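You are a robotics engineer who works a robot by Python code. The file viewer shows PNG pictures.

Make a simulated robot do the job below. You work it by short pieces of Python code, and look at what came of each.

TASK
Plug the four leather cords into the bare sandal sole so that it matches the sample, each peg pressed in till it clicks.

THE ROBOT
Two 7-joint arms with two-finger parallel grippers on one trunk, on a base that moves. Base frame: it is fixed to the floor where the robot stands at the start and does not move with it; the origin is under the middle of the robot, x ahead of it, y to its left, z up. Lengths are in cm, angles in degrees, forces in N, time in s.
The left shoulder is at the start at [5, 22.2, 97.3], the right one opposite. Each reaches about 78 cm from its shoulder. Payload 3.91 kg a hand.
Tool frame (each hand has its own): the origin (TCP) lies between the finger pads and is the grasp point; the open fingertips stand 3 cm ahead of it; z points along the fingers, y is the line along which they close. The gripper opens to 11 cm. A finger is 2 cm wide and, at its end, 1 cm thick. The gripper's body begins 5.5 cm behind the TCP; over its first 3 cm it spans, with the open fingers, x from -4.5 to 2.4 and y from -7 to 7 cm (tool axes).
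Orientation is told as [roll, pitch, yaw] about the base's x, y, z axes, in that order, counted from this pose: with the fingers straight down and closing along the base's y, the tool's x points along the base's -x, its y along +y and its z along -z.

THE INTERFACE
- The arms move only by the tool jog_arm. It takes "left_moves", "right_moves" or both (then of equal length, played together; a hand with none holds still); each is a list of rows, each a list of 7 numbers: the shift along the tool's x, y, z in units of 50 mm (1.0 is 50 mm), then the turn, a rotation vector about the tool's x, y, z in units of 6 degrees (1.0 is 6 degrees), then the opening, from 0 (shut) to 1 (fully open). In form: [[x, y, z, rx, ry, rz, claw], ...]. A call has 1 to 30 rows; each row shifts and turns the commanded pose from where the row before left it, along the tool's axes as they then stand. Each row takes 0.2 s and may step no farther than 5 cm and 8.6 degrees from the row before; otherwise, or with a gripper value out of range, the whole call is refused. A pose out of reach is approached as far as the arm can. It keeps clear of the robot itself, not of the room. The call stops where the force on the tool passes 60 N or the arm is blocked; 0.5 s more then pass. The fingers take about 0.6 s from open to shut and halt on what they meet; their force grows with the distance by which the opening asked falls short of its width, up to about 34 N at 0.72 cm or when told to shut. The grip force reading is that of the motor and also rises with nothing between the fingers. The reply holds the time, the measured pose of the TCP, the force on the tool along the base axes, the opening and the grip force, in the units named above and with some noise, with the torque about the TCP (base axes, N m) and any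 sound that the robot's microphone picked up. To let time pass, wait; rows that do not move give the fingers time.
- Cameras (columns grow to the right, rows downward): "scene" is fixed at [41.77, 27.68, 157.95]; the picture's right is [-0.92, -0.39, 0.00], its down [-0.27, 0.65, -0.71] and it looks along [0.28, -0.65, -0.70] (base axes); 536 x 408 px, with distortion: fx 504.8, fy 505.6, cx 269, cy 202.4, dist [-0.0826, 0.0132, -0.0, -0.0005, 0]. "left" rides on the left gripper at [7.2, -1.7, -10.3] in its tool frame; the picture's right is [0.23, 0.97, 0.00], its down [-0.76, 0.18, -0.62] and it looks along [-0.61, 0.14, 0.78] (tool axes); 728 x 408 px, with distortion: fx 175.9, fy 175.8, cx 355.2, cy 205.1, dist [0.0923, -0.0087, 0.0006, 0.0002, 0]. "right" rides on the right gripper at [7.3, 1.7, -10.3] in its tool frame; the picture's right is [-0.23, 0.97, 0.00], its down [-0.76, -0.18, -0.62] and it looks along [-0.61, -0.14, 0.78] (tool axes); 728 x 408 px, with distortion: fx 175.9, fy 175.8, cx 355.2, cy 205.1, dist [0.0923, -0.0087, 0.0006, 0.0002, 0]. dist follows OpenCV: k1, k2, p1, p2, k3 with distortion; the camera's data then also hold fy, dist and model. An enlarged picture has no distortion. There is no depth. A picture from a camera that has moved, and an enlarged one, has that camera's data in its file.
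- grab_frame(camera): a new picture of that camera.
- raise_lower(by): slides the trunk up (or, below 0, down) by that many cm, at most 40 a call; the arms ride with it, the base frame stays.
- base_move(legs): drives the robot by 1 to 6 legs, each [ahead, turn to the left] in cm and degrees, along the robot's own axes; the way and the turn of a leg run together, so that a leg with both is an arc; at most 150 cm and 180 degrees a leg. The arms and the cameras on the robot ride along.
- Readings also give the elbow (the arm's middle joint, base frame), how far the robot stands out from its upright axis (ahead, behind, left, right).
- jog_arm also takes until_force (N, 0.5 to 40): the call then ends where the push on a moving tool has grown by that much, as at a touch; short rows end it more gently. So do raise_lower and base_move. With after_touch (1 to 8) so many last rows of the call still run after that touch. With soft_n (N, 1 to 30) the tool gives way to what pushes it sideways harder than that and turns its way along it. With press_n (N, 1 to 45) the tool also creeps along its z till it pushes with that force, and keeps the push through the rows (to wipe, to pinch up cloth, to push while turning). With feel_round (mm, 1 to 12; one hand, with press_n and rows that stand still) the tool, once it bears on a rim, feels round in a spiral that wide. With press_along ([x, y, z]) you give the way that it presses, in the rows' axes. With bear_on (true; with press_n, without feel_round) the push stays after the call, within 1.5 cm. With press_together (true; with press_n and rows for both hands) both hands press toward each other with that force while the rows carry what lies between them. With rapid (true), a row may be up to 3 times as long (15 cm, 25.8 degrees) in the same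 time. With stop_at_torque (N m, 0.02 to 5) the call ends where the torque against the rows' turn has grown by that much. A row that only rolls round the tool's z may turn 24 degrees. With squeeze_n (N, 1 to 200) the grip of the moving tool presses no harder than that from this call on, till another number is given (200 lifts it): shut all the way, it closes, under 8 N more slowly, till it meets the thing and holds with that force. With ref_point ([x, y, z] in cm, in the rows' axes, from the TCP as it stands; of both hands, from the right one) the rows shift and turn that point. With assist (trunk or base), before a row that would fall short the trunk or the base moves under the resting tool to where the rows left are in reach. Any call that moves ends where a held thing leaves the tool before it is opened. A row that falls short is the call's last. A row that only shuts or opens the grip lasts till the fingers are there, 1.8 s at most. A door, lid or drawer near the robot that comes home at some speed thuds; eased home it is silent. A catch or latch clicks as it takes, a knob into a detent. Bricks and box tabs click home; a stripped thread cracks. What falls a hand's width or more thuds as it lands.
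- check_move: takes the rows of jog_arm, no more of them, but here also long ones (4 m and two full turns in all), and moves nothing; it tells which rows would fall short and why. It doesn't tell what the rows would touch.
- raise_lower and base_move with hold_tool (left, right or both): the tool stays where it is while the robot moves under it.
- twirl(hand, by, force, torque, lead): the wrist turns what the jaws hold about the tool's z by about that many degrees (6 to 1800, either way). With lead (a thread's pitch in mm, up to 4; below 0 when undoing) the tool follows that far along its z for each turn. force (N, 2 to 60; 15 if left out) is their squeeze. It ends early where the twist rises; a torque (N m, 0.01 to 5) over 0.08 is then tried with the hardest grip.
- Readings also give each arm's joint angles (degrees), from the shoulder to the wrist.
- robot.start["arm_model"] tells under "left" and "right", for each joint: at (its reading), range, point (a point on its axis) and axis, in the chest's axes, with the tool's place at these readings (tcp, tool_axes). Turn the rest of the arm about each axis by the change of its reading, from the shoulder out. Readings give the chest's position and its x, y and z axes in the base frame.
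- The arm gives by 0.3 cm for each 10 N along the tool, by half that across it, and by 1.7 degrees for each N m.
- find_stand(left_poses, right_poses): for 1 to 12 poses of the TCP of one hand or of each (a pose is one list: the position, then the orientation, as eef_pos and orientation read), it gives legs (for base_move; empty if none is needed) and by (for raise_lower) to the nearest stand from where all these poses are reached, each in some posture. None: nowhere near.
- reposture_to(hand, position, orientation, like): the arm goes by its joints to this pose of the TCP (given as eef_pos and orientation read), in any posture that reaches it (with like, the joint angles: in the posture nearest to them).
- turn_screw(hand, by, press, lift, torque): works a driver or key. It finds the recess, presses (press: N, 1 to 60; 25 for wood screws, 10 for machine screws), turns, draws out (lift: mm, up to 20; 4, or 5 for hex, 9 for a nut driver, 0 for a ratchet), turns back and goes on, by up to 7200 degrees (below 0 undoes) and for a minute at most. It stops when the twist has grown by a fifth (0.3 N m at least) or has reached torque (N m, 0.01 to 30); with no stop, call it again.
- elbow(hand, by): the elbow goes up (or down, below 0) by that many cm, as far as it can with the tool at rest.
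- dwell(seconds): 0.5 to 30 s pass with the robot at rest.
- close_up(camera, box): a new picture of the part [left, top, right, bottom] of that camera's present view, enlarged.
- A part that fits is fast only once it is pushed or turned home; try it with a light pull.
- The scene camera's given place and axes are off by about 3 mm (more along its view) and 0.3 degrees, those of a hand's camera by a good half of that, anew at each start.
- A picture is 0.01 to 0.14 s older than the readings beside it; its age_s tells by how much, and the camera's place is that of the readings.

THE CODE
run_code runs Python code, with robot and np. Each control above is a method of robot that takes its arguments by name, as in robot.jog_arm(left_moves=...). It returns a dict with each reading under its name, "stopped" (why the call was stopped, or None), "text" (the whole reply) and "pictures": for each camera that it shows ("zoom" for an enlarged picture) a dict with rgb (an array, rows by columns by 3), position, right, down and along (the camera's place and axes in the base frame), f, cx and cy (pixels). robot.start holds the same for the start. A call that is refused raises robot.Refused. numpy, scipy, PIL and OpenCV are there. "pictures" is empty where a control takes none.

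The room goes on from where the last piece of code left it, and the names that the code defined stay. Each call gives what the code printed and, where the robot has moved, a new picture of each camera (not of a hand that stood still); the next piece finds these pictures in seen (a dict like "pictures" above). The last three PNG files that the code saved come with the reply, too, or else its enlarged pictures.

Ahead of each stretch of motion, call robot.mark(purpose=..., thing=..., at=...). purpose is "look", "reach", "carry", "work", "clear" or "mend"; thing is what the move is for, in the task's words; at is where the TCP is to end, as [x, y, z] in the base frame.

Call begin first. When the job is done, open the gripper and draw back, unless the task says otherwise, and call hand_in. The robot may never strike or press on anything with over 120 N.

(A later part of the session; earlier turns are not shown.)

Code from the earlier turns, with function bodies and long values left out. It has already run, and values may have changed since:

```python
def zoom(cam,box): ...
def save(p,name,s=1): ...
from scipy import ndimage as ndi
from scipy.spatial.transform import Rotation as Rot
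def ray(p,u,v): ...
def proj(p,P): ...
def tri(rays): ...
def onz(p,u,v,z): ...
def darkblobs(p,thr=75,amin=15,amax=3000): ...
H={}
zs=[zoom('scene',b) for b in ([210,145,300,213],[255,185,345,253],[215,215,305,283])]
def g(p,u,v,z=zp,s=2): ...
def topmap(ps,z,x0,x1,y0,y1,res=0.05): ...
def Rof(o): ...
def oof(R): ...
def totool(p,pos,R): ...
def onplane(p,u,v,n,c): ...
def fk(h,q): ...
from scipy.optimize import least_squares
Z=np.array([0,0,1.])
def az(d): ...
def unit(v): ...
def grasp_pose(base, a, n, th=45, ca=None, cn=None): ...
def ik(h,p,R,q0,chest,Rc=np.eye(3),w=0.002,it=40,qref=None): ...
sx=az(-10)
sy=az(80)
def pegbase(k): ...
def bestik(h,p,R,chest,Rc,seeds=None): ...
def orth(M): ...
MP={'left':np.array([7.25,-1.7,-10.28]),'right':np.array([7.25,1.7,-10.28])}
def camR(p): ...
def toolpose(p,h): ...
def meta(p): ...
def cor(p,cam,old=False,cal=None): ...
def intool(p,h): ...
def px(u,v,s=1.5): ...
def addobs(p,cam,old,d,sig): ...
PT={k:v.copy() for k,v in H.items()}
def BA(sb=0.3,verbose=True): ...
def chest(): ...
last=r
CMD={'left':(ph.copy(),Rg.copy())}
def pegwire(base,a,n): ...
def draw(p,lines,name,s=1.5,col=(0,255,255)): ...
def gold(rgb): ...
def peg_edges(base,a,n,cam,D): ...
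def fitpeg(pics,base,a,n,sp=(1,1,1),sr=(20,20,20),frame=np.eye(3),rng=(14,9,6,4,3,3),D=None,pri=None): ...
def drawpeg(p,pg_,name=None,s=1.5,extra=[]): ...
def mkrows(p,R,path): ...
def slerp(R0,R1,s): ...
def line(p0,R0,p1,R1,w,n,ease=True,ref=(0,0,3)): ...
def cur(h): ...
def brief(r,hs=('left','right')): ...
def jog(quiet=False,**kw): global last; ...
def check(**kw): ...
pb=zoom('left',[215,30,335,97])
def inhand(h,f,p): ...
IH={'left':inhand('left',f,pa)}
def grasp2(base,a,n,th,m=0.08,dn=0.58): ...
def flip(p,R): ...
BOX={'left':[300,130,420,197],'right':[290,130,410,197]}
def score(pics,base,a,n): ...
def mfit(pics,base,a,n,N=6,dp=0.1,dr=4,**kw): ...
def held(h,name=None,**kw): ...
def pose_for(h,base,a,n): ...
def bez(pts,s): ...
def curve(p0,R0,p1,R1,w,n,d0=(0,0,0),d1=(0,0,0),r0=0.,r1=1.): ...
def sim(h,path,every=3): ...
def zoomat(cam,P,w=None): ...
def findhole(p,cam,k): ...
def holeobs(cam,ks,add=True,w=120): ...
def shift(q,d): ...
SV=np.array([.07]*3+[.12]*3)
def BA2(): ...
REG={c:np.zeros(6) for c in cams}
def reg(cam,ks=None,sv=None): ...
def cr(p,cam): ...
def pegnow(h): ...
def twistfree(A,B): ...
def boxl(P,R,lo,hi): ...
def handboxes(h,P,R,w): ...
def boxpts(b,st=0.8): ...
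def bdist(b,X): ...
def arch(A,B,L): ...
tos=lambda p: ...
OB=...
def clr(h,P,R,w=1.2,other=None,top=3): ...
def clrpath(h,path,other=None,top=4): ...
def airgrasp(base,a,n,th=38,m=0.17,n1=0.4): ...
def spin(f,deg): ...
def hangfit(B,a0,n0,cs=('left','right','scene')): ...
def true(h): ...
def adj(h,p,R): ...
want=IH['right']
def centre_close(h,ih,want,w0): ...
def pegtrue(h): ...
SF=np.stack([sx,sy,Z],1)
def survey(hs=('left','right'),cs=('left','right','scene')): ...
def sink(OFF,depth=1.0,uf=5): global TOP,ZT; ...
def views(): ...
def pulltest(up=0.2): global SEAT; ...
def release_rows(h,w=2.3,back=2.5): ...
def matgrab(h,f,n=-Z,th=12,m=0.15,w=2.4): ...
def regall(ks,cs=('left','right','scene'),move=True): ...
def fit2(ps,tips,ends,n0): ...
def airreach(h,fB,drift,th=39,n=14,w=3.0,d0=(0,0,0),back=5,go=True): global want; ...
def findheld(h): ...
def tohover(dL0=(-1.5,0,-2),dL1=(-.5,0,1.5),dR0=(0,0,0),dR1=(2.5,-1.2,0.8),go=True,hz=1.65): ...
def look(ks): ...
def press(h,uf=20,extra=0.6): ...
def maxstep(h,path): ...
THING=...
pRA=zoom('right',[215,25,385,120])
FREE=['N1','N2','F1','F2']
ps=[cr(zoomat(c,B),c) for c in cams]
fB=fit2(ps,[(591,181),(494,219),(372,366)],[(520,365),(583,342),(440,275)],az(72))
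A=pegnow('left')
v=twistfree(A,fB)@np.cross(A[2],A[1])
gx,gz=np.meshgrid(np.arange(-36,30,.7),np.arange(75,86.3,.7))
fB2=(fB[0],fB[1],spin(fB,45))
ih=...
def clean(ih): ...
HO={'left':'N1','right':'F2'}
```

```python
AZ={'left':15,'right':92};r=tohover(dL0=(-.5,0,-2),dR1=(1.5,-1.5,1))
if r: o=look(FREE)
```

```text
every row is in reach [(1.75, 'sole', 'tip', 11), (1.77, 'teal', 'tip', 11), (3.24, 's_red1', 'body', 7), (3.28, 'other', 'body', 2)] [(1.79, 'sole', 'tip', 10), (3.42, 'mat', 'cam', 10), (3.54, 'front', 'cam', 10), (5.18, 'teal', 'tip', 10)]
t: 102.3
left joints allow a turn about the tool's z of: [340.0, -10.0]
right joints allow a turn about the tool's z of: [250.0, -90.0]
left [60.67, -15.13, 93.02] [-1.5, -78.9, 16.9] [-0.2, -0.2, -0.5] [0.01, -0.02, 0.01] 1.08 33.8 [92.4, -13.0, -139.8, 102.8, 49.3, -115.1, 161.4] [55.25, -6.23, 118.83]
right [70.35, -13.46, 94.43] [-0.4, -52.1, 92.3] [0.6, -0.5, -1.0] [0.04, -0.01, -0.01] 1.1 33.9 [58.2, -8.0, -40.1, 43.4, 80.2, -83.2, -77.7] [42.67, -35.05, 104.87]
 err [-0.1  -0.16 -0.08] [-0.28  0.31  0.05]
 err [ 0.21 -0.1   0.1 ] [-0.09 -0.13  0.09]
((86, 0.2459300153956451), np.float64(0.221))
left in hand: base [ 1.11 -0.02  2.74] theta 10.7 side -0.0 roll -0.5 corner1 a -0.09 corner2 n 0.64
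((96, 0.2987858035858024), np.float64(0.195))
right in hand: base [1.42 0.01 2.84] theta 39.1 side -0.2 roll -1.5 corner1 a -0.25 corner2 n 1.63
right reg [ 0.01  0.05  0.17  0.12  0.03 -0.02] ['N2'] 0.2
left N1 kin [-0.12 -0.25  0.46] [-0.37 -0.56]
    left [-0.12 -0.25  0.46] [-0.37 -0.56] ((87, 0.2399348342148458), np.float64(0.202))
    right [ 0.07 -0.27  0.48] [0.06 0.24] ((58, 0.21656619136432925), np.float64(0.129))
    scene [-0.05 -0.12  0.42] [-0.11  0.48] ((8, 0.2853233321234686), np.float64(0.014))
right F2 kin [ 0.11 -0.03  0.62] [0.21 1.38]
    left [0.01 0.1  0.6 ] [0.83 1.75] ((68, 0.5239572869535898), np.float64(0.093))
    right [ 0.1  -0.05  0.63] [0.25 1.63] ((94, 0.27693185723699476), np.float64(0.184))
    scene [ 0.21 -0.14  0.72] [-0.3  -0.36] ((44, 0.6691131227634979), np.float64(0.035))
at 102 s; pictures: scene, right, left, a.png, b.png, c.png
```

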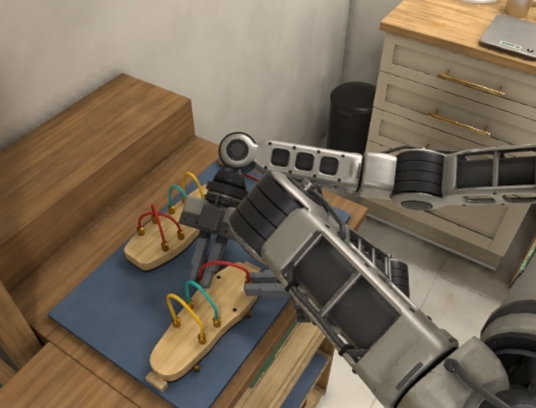

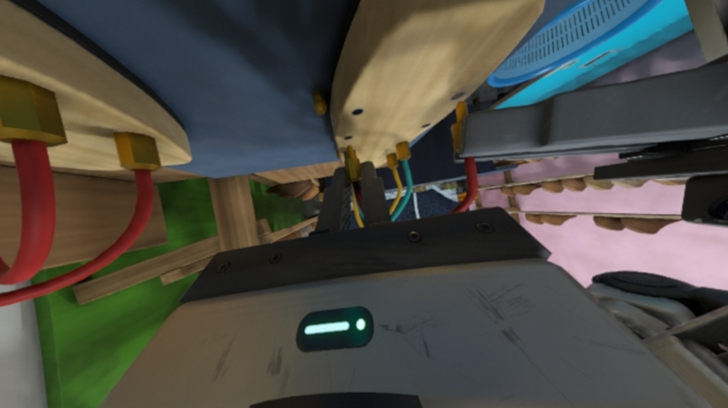

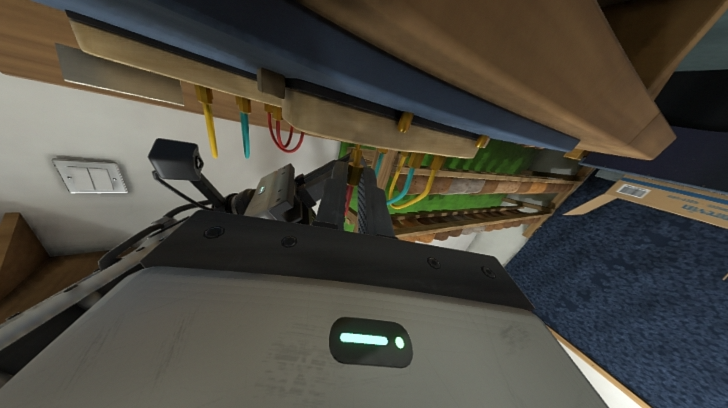

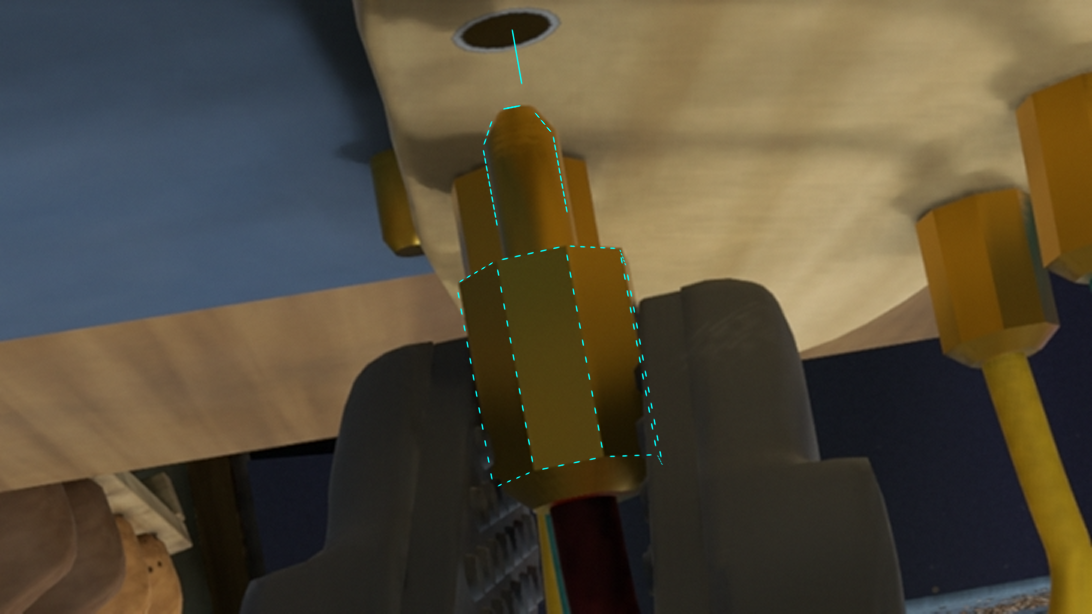

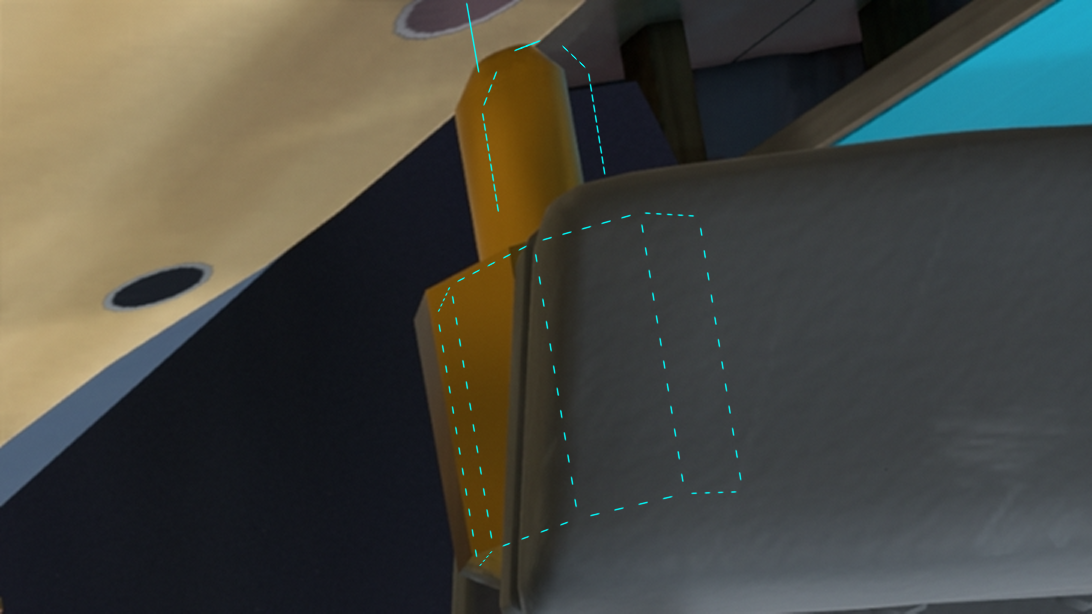

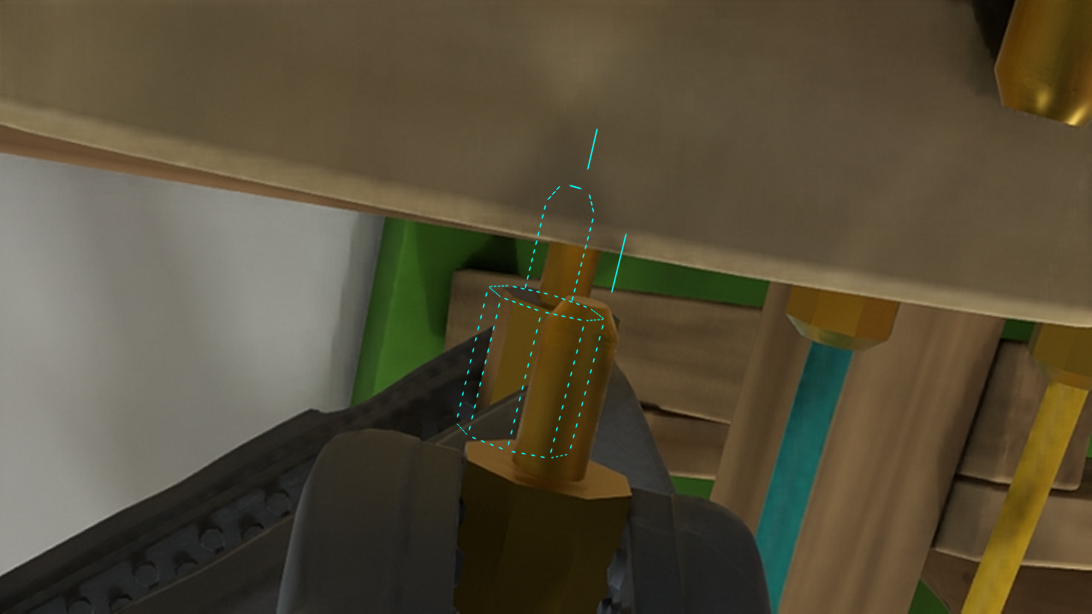

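```python
def findhole2(p,cam,k):
    q=cr(p,cam);g=ndi.gaussian_filter(p['rgb'].astype(float),(.8,.8,0));D=np.array([az(t) for t in range(0,360,8)])
    rings=[proj(q,H[k]+r_*D) for r_ in(0.27,0.33,0.39)];c=proj(q,H[k])
    def sc(d):
        I=[np.stack([ndi.map_coordinates(g[...,ch],[(u+d)[:,1],(u+d)[:,0]],order=1,mode='nearest') for ch in range(3)],-1) for u in rings]
        return np.mean(np.minimum((I[1]-I[0]).mean(1),40))+np.mean(np.minimum((I[2][:,0]-I[2][:,2])-(I[1][:,0]-I[1][:,2]),60))
    best=max((sc(np.array([x,y])),x,y) for x in range(-18,19,2) for y in range(-18,19,1))
    best=max((sc(np.array([x,y])),x,y) for x in best[1]+np.arange(-2,2.1,.4) for y in best[2]+np.arange(-1,1.1,.25))
    return c+best[1:],best[0]
def reg2(cam,ks,pegs_=()):
    ob=[]
    for k in ks:
        p=zoomat(cam,H[k],100);uv,s=findhole2(p,cam,k);print(k,round(s),uv-proj(cr(p,cam),H[k]))
        if s>15: ob.append((cor(meta(p),cam),H[k],uv))
    s=least_squares(lambda d:np.concatenate([d/(SV*1.3)]+[(proj(shift(q,d),P)-uv) for q,P,uv in ob]),np.zeros(6),loss='soft_l1',f_scale=2)
    REG[cam]=s.x;print(cam,'reg',s.x,s.fun[6:])
reg2('right',FREE)
SEATED={'N4':-18,'F4':68,'N3':-10,'F3':77}
def reg_left(ks):
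    # left camera from the seated pegs, the right hand's peg, and the right camera's sight of the left peg
    REG['left']=np.zeros(6);ob=[]
    for k in ks:
        p=zoomat('left',H[k]+Z);q=cor(p,'left');f=mfit([q],H[k],-Z,az(SEATED[k]),N=8,dp=.1,dr=0,sp=(.15,.15,.15),sr=(.3,.3,5),pri=H[k]);print(k,(f[0]-H[k])@SF,f[3:])
        if f[4]>0.09: ob.append((meta(q),H[k]+1.2*Z,proj(q,f[0]-1.2*f[1])))
    g=pegtrue('left');q=cr(zoomat('right',g[0]),'right');f=mfit([q],*g,N=8,dp=.08,dr=0,sp=(.15,.15,.15),sr=(1,1,1),rng=(20,14,9,6,4,3),pri=g[0]);print(f[3:],np.degrees(f[1]@SF));uvR=proj(q,f[0]+.7*f[1])
    cl=cur('left');c0=cl[0]+cl[1]@MP['left'];mv=lambda P,d:c0+d[:3]+Rot.from_rotvec(np.radians(d[3:6])).apply(P-c0)*(1+d[6]/15)
    s=least_squares(lambda d:np.concatenate([d[:6]/(SV*1.3),[d[6]/.06],(proj(q,mv(g[0]+.7*g[1],d))-uvR)/1.5]+[(proj(shift(qq,d[:6]),P)-uv)/2 for qq,P,uv in ob]),np.zeros(7))
    REG['left']=s.x[:6];off=mv(g[0]+1.2*g[1],s.x)-H[HO['left']];print('left reg',s.x,s.fun[7:],'offset',off@SF);return off
offL=reg_left(['N3','N4'])
o=survey(cs=('left','right'))
print(check(left=[(CMD['left'][0]-offL-d*Z,CMD['left'][1],0) for d in(0,.6,1.2,1.8,2.3)]))
```

```text
N1 36 [-2.4  0. ]
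N2 68 [-0.8  0.5]
F1 66 [-4.4  -1.75]
F2 57 [-4.4   1.25]
right reg [-0.02  0.11  0.18  0.02 -0.01  0.  ] [ 0.64 -0.33 -1.17  0.32 -0.26  0.85  0.64 -0.84]
N3 [-0.01 -0.02  0.01] ((66, 0.40666610955268157), np.float64(0.101))
N4 [-0.05 -0.06  0.18] ((78, 0.5266388277625448), np.float64(0.124))
((58, 0.20878077349693477), np.float64(0.132)) [  0.23  -0.08 -57.3 ]
left reg [ 0.06  0.05 -0.   -0.23  0.06 -0.    0.04] [ 0.   -0.24 -1.02  2.34  1.14 -3.15] offset [-0.04 -0.17  0.43]
left N1 kin [-0.07 -0.18  0.42] [-0.39 -0.8 ]
    left [-0.07 -0.18  0.42] [-0.33 -0.81] ((89, 0.2550021877042266), np.float64(0.207))
    right [ 0.02 -0.23  0.47] [0.08 0.16] ((58, 0.20947591885038996), np.float64(0.127))
right F2 kin [0.06 0.01 0.61] [0.27 1.28]
    left [-0.    0.14  0.54] [0.75 1.66] ((69, 0.4528436719254436), np.float64(0.104))
    right [0.06 0.   0.61] [0.21 1.36] ((95, 0.2934914792548211), np.float64(0.179))
every row is in reach
at 102 s; pictures: scene, 509_zoom.png, 512_zoom.png, 514_zoom.png
```

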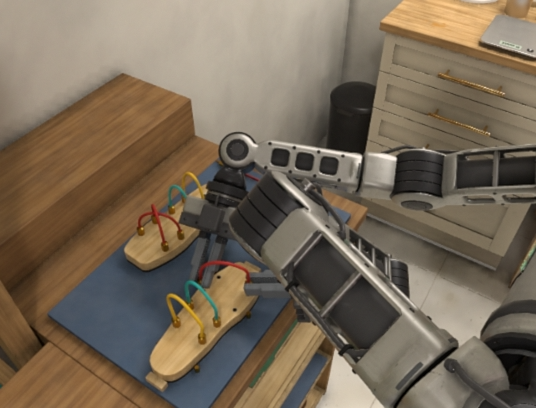

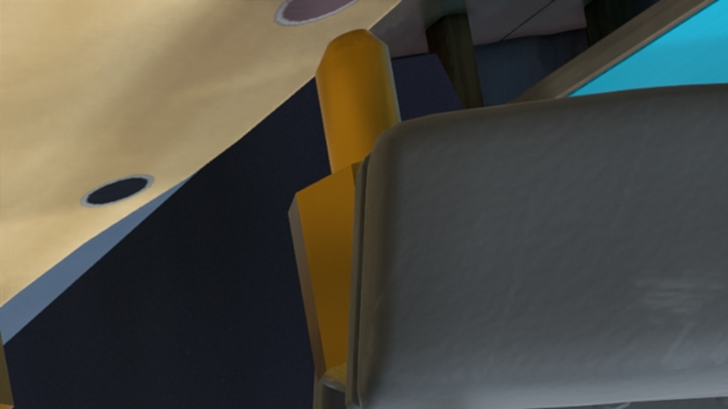

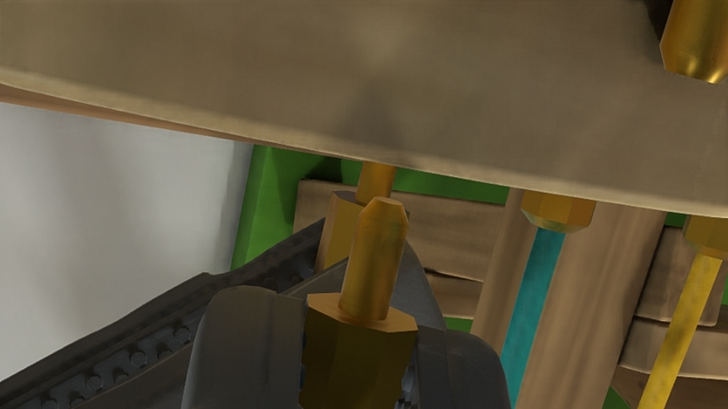

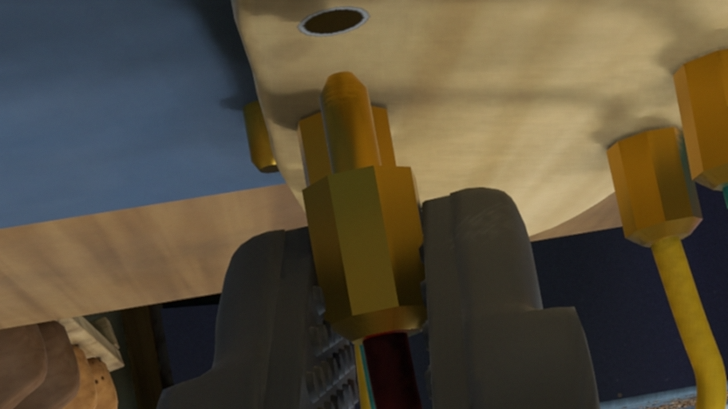

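```python
OFF={'left':SF@[-0.03,-0.18,0.44],'right':SF@[0.05,0.06,0.59]}
r=sink(OFF,depth=0.6)
def views():
    save(zoom('left',BOX['left']),'a.png',1.5);save(zoom('right',BOX['right']),'b.png',1.5);save(zoomat('right',H[HO['left']]+.7*Z,130),'c.png',1.5)
views()
```

```text
STOPPED stopped in row 5 (left hand): the force on the tool changed by as much as was asked; the commanded pose now lies on the row's line, as far along as the tool got
t: 103.9
left joints allow a turn about the tool's z of: [340.0, -10.0]
right joints allow a turn about the tool's z of: [250.0, -90.0]
stopped in row 5 (left hand): the force on the tool changed by as much as was asked; the commanded pose now lies on the row's line, as far along as the tool got
left [60.88, -15.08, 92.42] [-2.5, -78.8, 17.4] [1.8, -2.3, -0.2] [-0.06, -0.04, -0.05] 1.08 33.3 [91.4, -12.9, -140.4, 102.3, 48.4, -114.9, 161.8] [55.52, -6.28, 118.55]
right [70.3, -13.69, 93.83] [-0.4, -52.1, 92.3] [-0.4, -0.5, 0.3] [-0.01, -0.02, 0.0] 1.1 35.1 [57.7, -8.0, -40.1, 42.7, 80.1, -82.9, -78.7] [42.29, -35.05, 104.62]
 err [-0.17 -0.16  0.3 ] [-0.46  0.26 -0.15]
 err [ 0.14 -0.01  0.64] [-0.19 -0.02  0.13]
depth {'left': np.float64(0.23), 'right': np.float64(0.06)}
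at 104 s; pictures: scene, right, left, a.png, b.png, c.png
```

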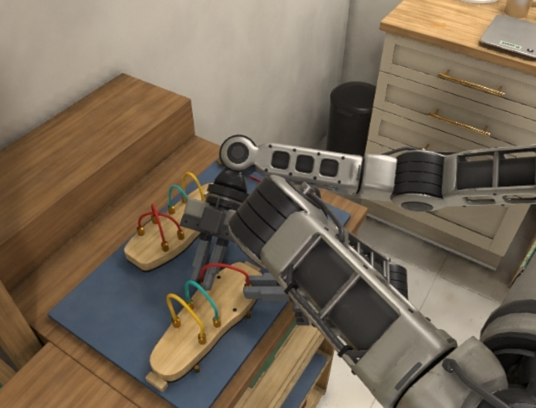

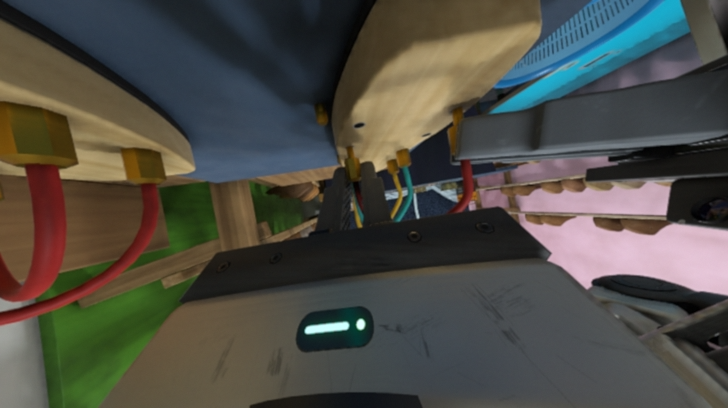

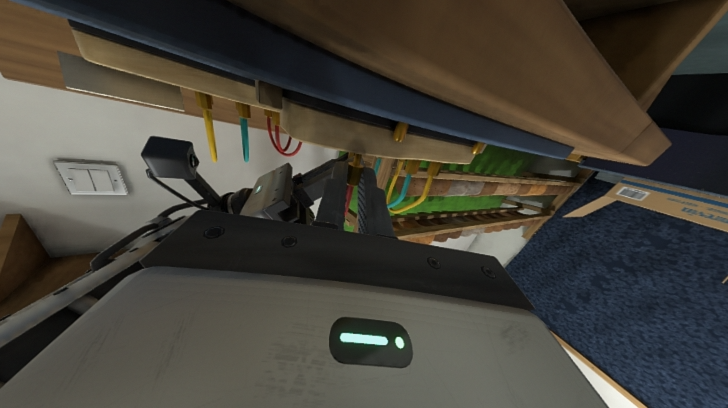

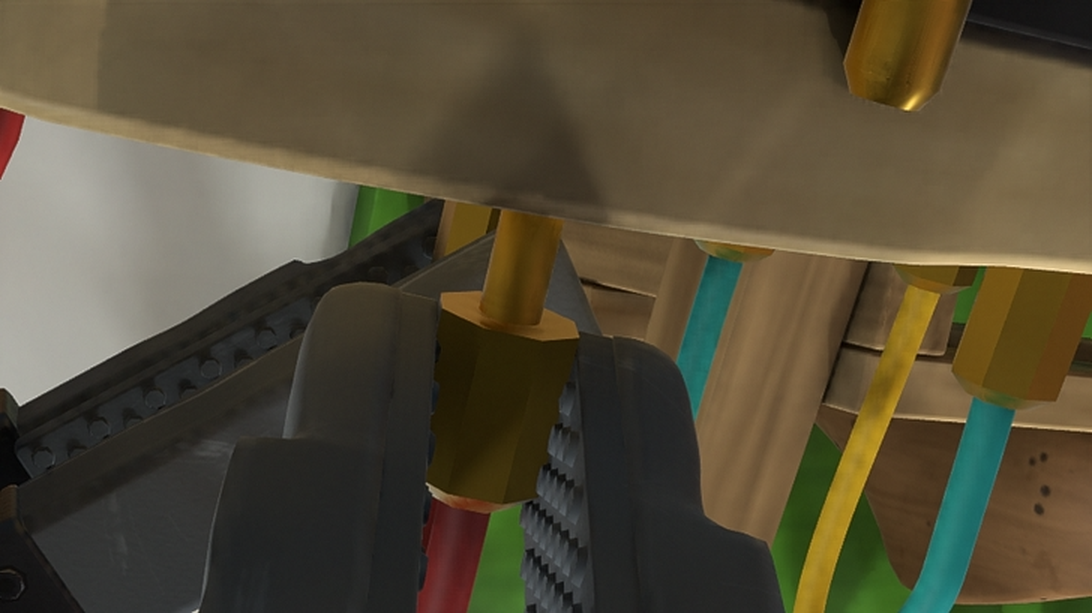

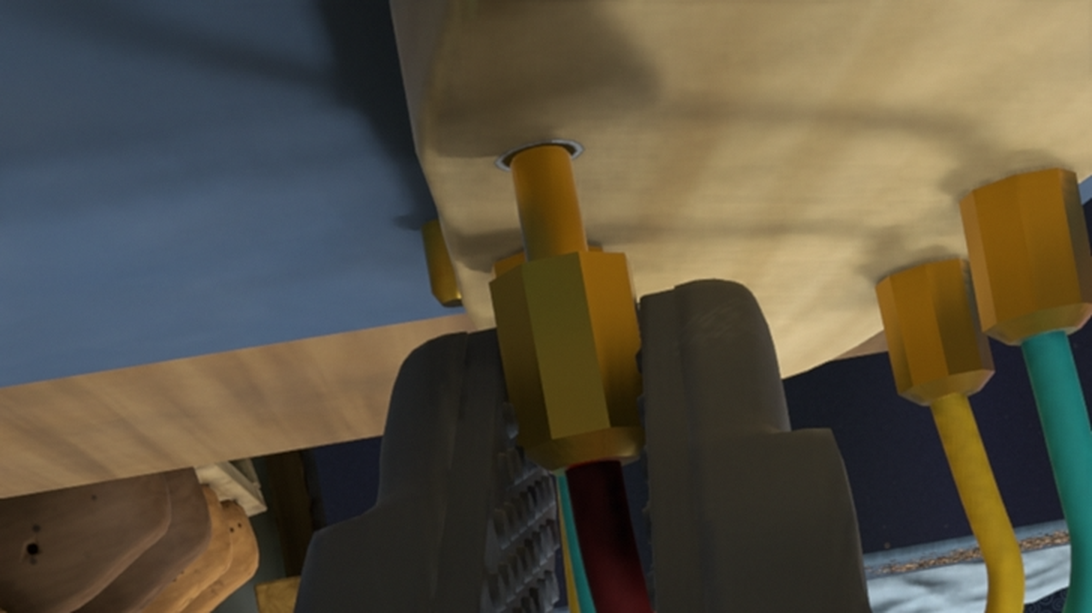

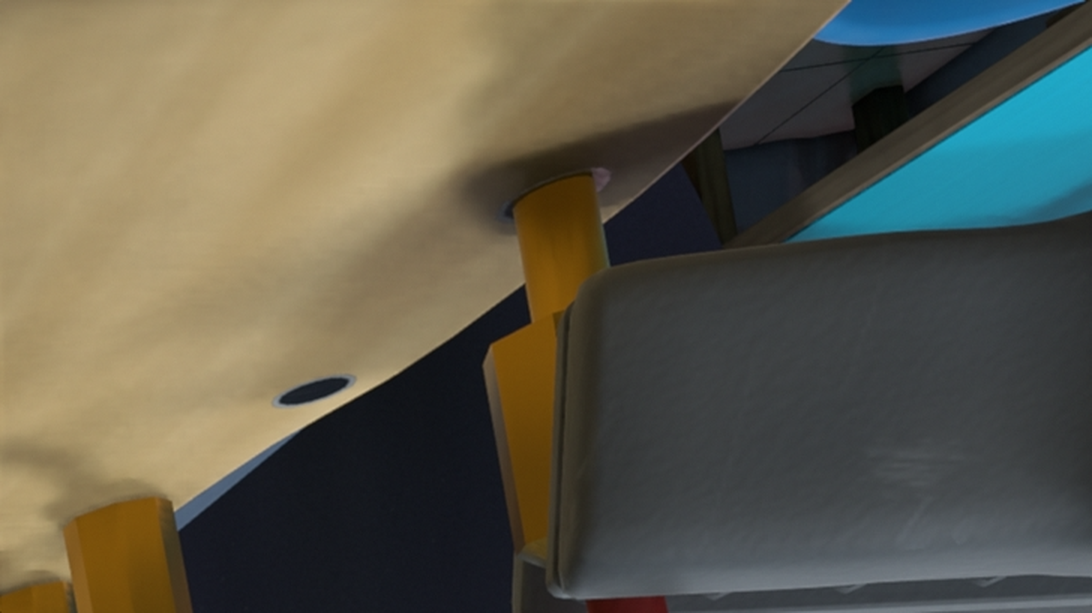

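```python
def press(h,uf=20,extra=0.6,lat=(0,0,0)):
    p0,R0_=CMD[h];tot=p0[2]-(TOP[h][2]-1.2-extra);n=int(np.ceil(tot/0.2))
    robot.mark(purpose='work',thing=THING,at=(TOP[h]-1.2*Z).tolist())
    r=jog(**{h:[(p0+np.array(lat)-tot*min(i,n)/n*Z,R0_,0) for i in range(1,n+2)]},until_force=uf);print('depth',h,round(ZT[h]-pegnow(h)[0][2],2));return r
r1=press('left',extra=0.6,lat=(0.04,-0.06,0));r2=press('right',extra=1.1);views()
```

```text
t: 105.9
left joints allow a turn about the tool's z of: [330.0, -10.0]
heard: snap
left [60.74, -14.96, 91.4] [-2.3, -79.5, 17.6] [-2.5, -0.2, 8.9] [0.08, -0.2, 0.0] 1.08 33.4 [88.5, -12.9, -141.1, 99.7, 46.4, -115.7, 161.2] [55.06, -5.97, 116.79]
 err [0.06 0.09 0.43] [ 0.21 -0.72  0.25]
depth left 1.31
STOPPED stopped in row 13 (right hand): the force on the tool changed by as much as was asked; the commanded pose now lies on the row's line, as far along as the tool got
t: 109.1
right joints allow a turn about the tool's z of: [250.0, -90.0]
heard: snap
stopped in row 13 (right hand): the force on the tool changed by as much as was asked; the commanded pose now lies on the row's line, as far along as the tool got
right [70.3, -13.63, 92.67] [-1.0, -52.6, 92.7] [-1.2, -0.2, 1.7] [-0.05, 0.1, 0.01] 1.1 33.8 [57.2, -8.6, -39.6, 40.1, 80.0, -82.1, -81.5] [42.5, -34.61, 104.47]
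 err [ 0.07 -0.05  1.25] [ 0.56 -0.21 -0.02]
depth right 1.17
at 109 s; pictures: scene, right, left, a.png, b.png, c.png
```

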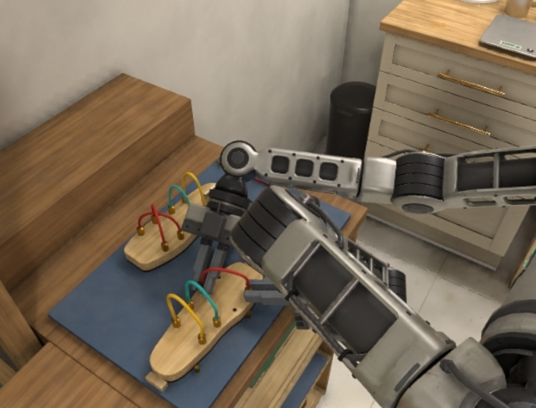

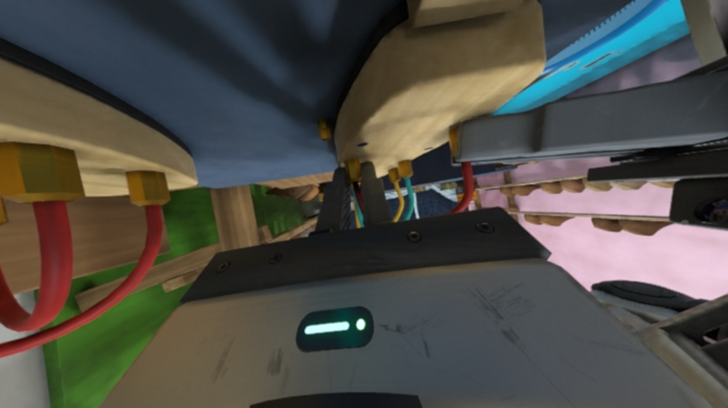

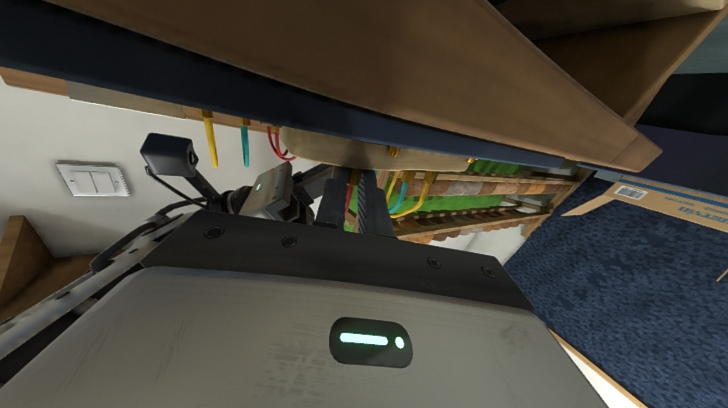

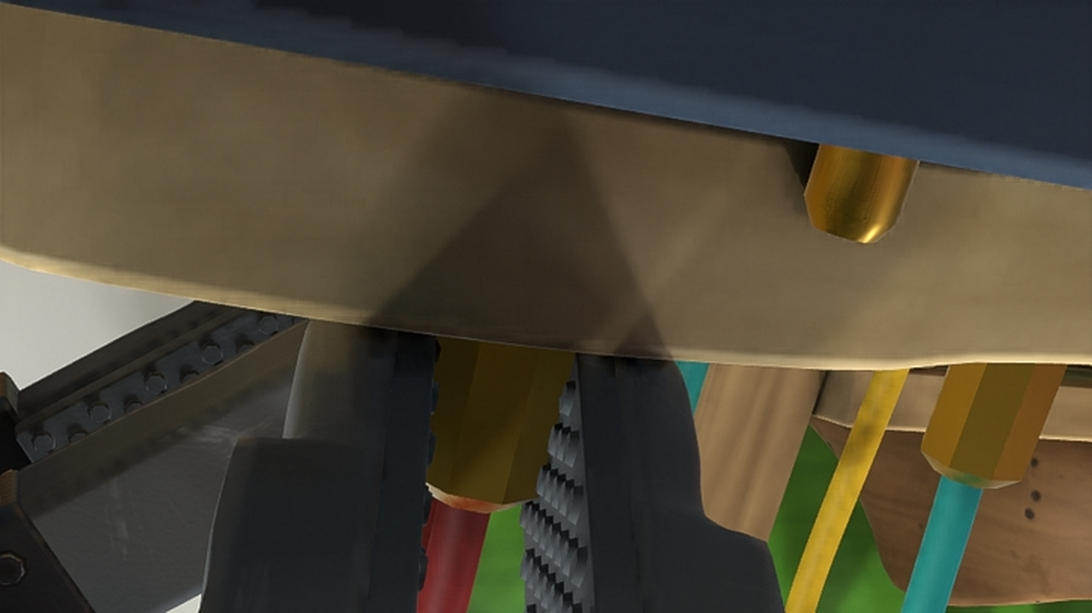

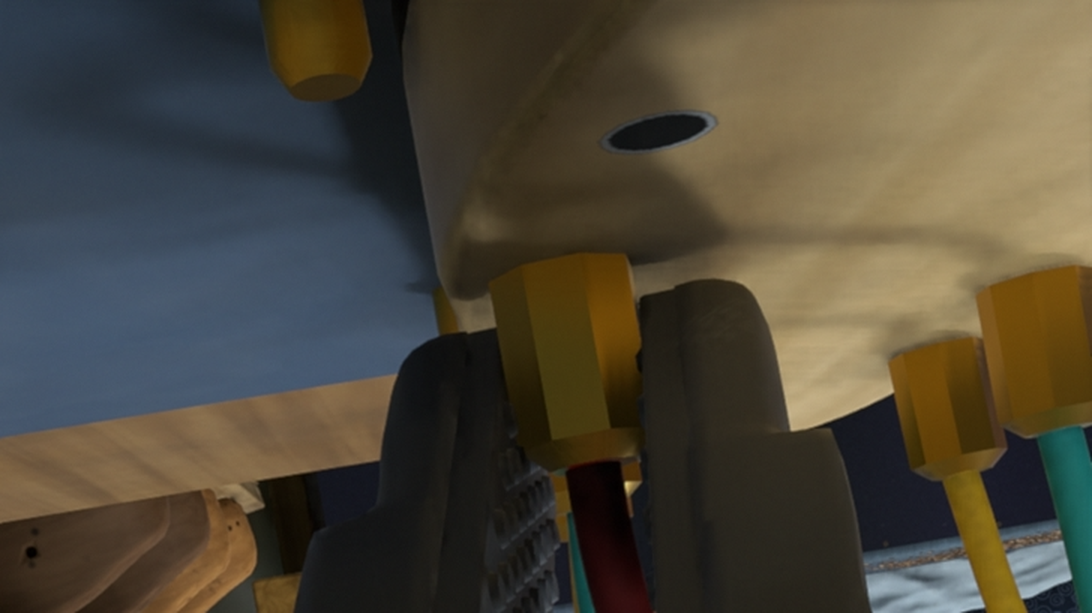

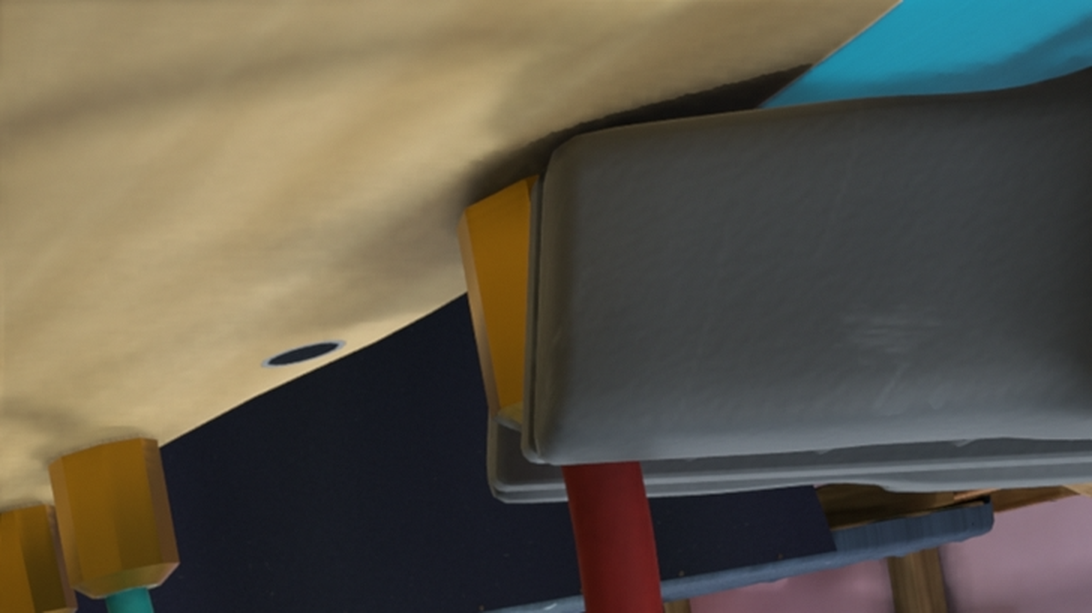

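```python
r=pulltest(0.25);views()
OB['red1']=arch(H['N1'],H['F2'],13.4);SEATED.update(N1=15,F2=92)
ra=fitpeg([cor(pb,'left'),cor(pRA,'right'),cor(zs[0],'scene')],PT['rA_near']-1.2*az(171),az(171),-Z,sp=(1,1,.05),sr=(.1,.1,20));print(ra)
ta=unit(np.r_[ra[1][:2],0]);tb=np.r_[ra[0][:2],87.79]
pg,Rg=grasp2(tb,ta,-Z,12,m=.2);print(clr('left',pg,Rg,2.5))
ch,Rc=chest()
for turn in(-24,-28,-32,-36):
    print(turn,bestik('left',pg,Rg,ch,Rot.from_euler('z',turn,degrees=True).as_matrix()@Rc))
print(robot.find_stand(left_poses=[pg.tolist()+oof(Rg).tolist()])['text'])
```

```text
t: 110.2
left_mean force: [-0.42, -1.69, -4.43]
right_mean force: [-0.73, -0.1, 1.81]
left joints allow a turn about the tool's z of: [340.0, -10.0]
right joints allow a turn about the tool's z of: [250.0, -90.0]
left [61.04, -15.28, 91.81] [-2.3, -79.2, 17.4] [0.9, -2.9, -3.6] [-0.08, 0.19, -0.06] 1.08 34.1 [90.2, -13.4, -141.3, 100.7, 47.9, -114.7, 161.9] [55.17, -6.29, 117.25]
right [70.4, -13.64, 92.91] [-0.7, -52.6, 92.5] [-0.4, -0.3, 1.8] [-0.08, 0.1, 0.02] 1.1 34.2 [57.5, -8.7, -39.5, 40.0, 80.0, -82.2, -81.2] [42.65, -34.49, 105.03]
 err [0.13 0.19 0.25] [ 0.17 -0.43  0.32]
 err [ 0.11 -0.08  0.07] [0.05 0.18 0.03]
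(array([ 66.5 , -41.  ,  87.91]), array([-0.98,  0.18, -0.  ]), array([ 0., -0., -1.]), (236, 0.6829247100826734))
[(0.1, 'mat', 'tip'), (4.84, 'tag', 'bump'), (7.45, 'ssole', 'body')]
-24 (np.float64(18.39303812372699), array([ 75.3 ,  -1.55, -64.14,  20.39,  69.93, -92.42,  51.22]), array([ 57.1 , -17.64, 112.47]))
-28 (np.float64(20.296689768967894), array([ 71.58,   9.94, -63.91,  37.16,  71.51, -94.7 ,  59.22]), array([ 60.35, -15.74, 110.64]))
-32 (np.float64(19.376523461117394), array([ 69.03,  18.62, -63.15,  47.36,  73.  , -95.62,  64.04]), array([ 62.44, -14.85, 109.71]))
-36 (np.float64(19.0639700643724), array([ 66.68,  26.45, -62.18,  55.38,  74.58, -95.94,  67.75]), array([ 64.13, -14.3 , 109.16]))
legs: [[0.0, -45.0], [10.61, 0.0], [0.0, 15.0]]
by: 0.0
at 110 s; pictures: scene, left, a.png, b.png, c.png
```

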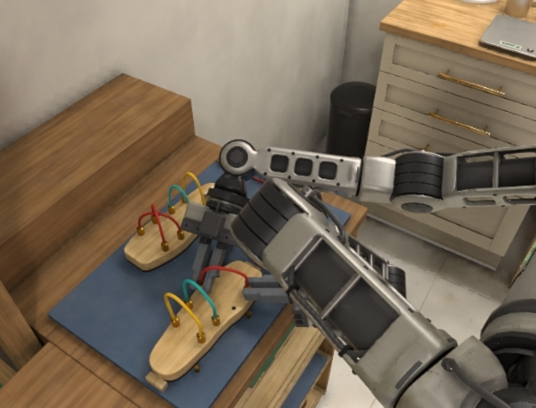

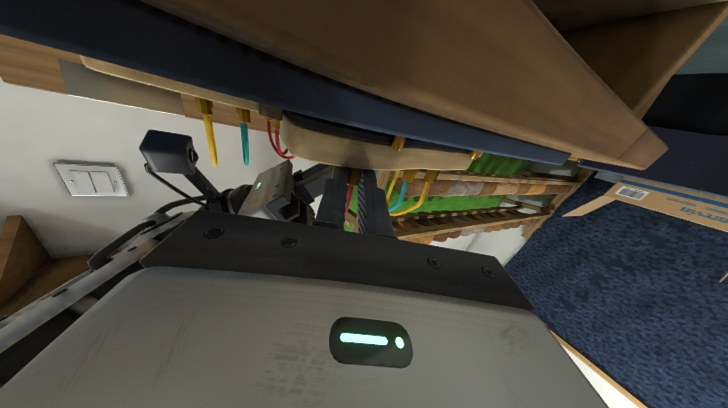

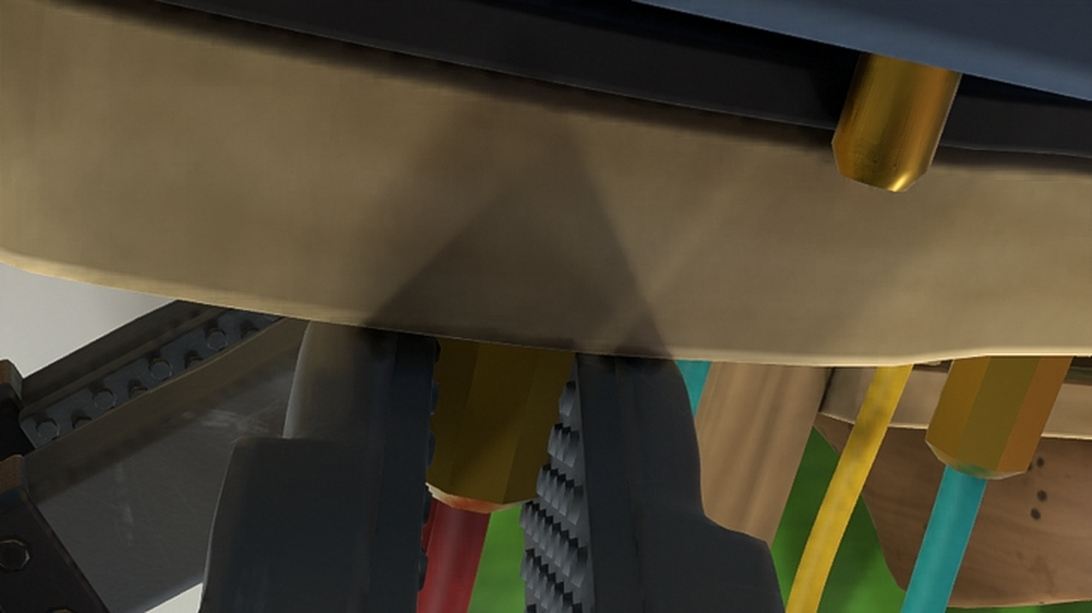

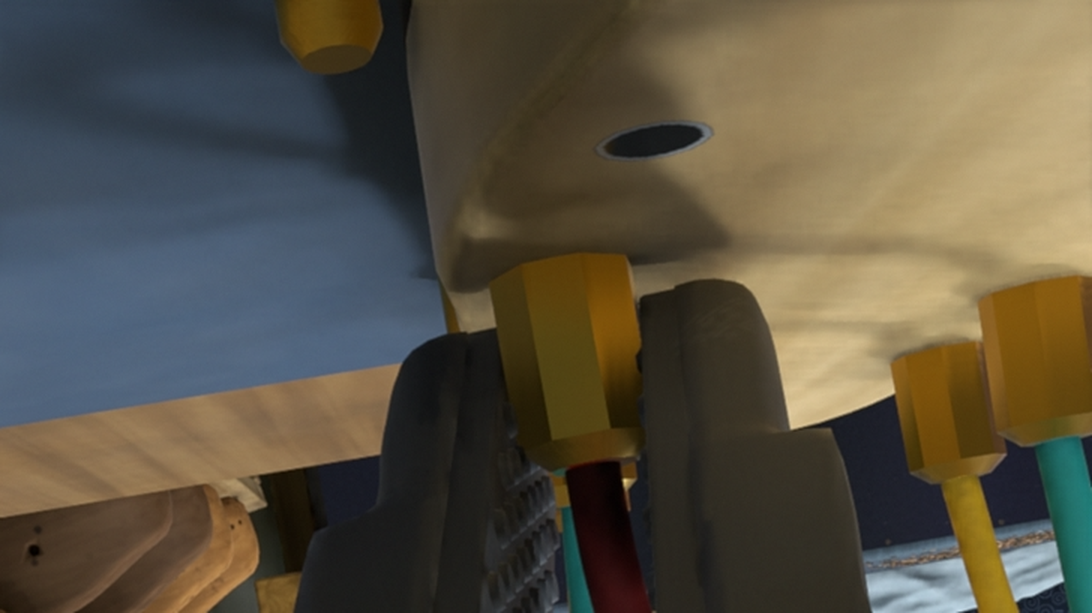

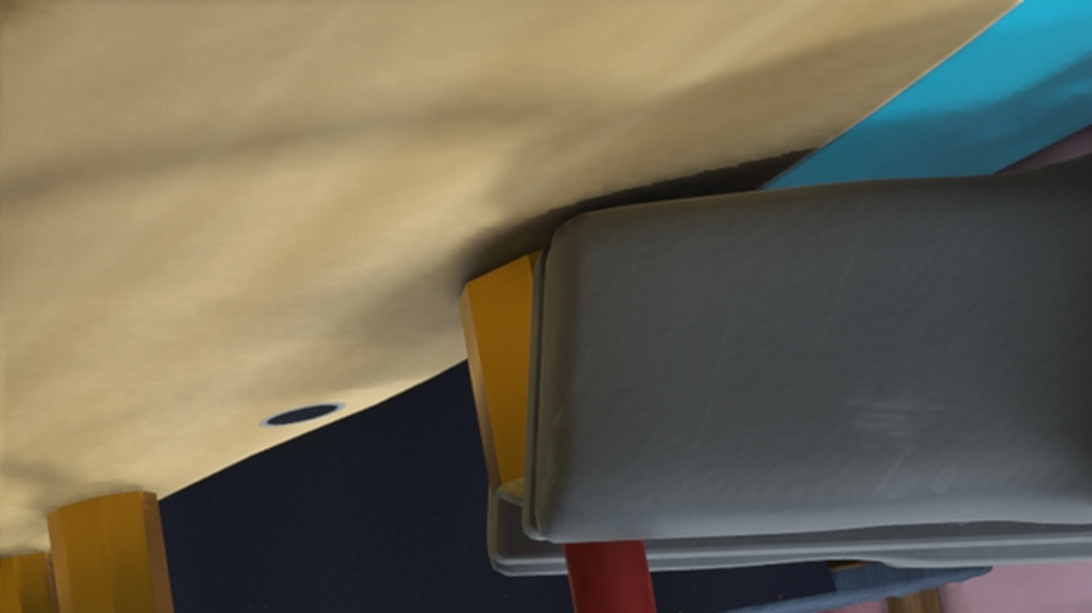

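```python
TURN=-32;c0=np.r_[ch[:2],0];Rt=Rot.from_euler('z',TURN,degrees=True).as_matrix()
relL,relR=release_rows('left',2.3),release_rows('right')
Rmid=slerp(relL[-1][1],Rt.T@Rg,0.35)
pathL=curve(*relL[-1][:2],np.array([60.5,-18.5,99.]),Rmid,2.5,10,d0=(-2,-.5,2))
pW,RW=grasp_pose(np.array([65,-38,98.]),-Z,az(78),38)
pathR=curve(*relR[-1][:2],pW,RW,3.5,10,d0=-6*relR[-1][1][:,2]+[-1.5,0,0])
t=check(left=relL+pathL,right=relR+pathR);print(t,maxstep('right',relR+pathR));cL=clrpath('left',pathL,pathR);cR=clrpath('right',pathR);print(cL,cR);sim('left',relL+pathL,5)
def turned(p,R,deg): M=Rot.from_euler('z',deg,degrees=True).as_matrix();return M@(p-c0)+c0,M@R
for h,pp in(('left',pathL),('right',pathR)): print(clrpath(h,[turned(*pp[-1][:2],d)+(3.5,) for d in np.linspace(0,TURN,12)]))
```

```text
every row is in reach (np.float64(4.4054795034574035), np.float64(1.664578583888078))
[(1.5, 'sole', 'tip', 0), (2.22, 'red1', 'tip', 0), (3.68, 'mat', 'tip', 0), (5.35, 'front', 'body', 0)] [(1.75, 'red1', 'tip', 0), (2.6, 'sole', 'tip', 0), (3.64, 's_teal', 'body', 0), (3.94, 's_yellow', 'body', 0)]
4 [ 58.4 -15.8  92. ] [  92.  -19. -142.  102.   54. -115.  166.] 0.0 [ 54.  -9. 118.]
9 [ 58.6 -17.4  96.3] [ 102.   -9. -128.  110.   60. -106.  158.] 0.0 [ 56.  -5. 124.]
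14 [ 60.5 -18.5  99. ] [ 106.    2. -118.  109.   66.  -95.  145.] 0.0 [ 58.   0. 127.]
[(2.96, 'red1', 'tip', 0), (6.45, 'sole', 'tip', 0), (8.05, 'teal', 'tip', 0), (8.96, 'mat', 'tip', 0)]
[(10.94, 'mat', 'tip', 0), (11.58, 'tag', 'tip', 0), (12.62, 'front', 'tip', 5), (13.9, 'ssole', 'tip', 0)]
at 110 s; pictures: scene
```

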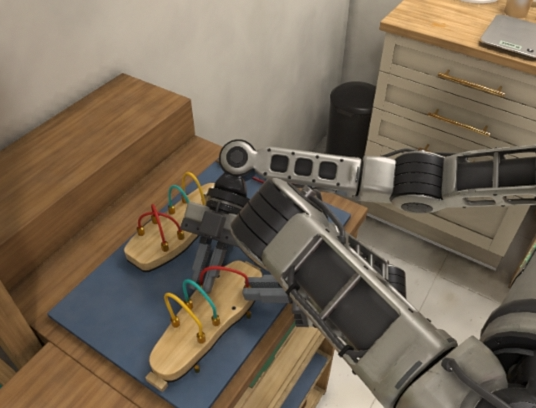

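```python
robot.mark(purpose='clear',thing='the first red cord',at=pathL[-1][0].tolist())
r=jog(left=relL+pathL,right=relR+pathR)
save(zoomat('right',H['F2']-2*sx+2*Z),'a.png',1.5);save(zoomat('left',H['N2']+2*sx+2*Z,240),'b.png',1.5)
def baseturn(deg):
    global last
    before={h:cur(h) for h in CMD};ch0,Rc0=chest()
    r=robot.base_move(legs=[[0,deg]]);last=r;brief(r);print(r['robot x, y, heading'],r['chest position'],r['stopped'])
    for h in CMD:
        p,R=cur(h);M=R@before[h][1].T;CMD[h]=(p+M@(CMD[h][0]-before[h][0]),M@CMD[h][1])
    return r
if not r['stopped']:
    THING='the second red cord\'s pegs'
    robot.mark(purpose='reach',thing=THING,at=pg.tolist())
    r=baseturn(TURN)
    pathL=curve(*CMD['left'],pg+0.8*Z,Rg,2.5,14,d0=(4,0,0),d1=(-2,0,6),r1=0.9)
    t=check(left=pathL);c=clrpath('left',pathL,CMD['right']);print(t,c,maxstep('left',pathL));sim('left',pathL,7)
```

```text
t: 113.7
left joints allow a turn about the tool's z of: [320.0, -40.0]
right joints allow a turn about the tool's z of: [240.0, -100.0]
left [60.69, -18.47, 99.27] [-2.7, -47.7, 19.5] [0.6, -0.1, 0.9] [0.0, 0.01, 0.02] 2.6 0.1 [105.7, 1.9, -117.8, 108.9, 65.7, -96.5, 144.4] [57.47, 0.34, 126.42]
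right [64.46, -40.49, 100.76] [-0.1, -52.3, 78.2] [-0.8, 0.1, 0.4] [0.02, 0.0, 0.01] 3.46 0.1 [51.5, 25.1, -23.4, 67.7, 89.2, -99.1, -70.9] [34.36, -50.44, 103.55]
 err [0.22 0.03 0.31] [-0.02 -0.62  0.22]
 err [ 0.01 -0.06 -0.18] [ 0.06 -0.07  0.15]
t: 115.7
left [50.05, -38.96, 99.44] [-2.6, -47.9, -11.8] [0.1, 0.1, 0.5] [0.02, 0.01, -0.02] 2.6 0.1 [105.6, 2.0, -117.8, 109.0, 65.5, -96.5, 144.5] [56.95, -21.27, 126.38]
right [41.91, -59.71, 100.86] [-0.1, -52.3, 46.9] [-0.8, -0.2, 0.6] [0.02, 0.0, 0.03] 3.46 0.1 [51.4, 25.1, -23.4, 67.7, 89.2, -99.0, -70.9] [10.72, -52.76, 103.78]
[18.53, -9.26, -49.4] [18.76, -9.5, 119.19] None
every row is in reach [(0.85, 'mat', 'tip', 13), (5.28, 'tag', 'bump', 13), (8.04, 'ssole', 'body', 13), (9.93, 's_yellow', 'body', 13)] (np.float64(2.116551042484714), np.float64(5.63765264345635))
6 [ 59.8 -40.1  97.8] [ 100.   25. -110.   92.   85.  -77.  106.] 0.0 [ 65. -13. 124.]
13 [ 68.3 -41.3  91.1] [  85.   19. -102.   46.  107.  -82.   64.] 0.0 [ 64. -15. 116.]
at 116 s; pictures: scene, right, left, a.png, b.png
```

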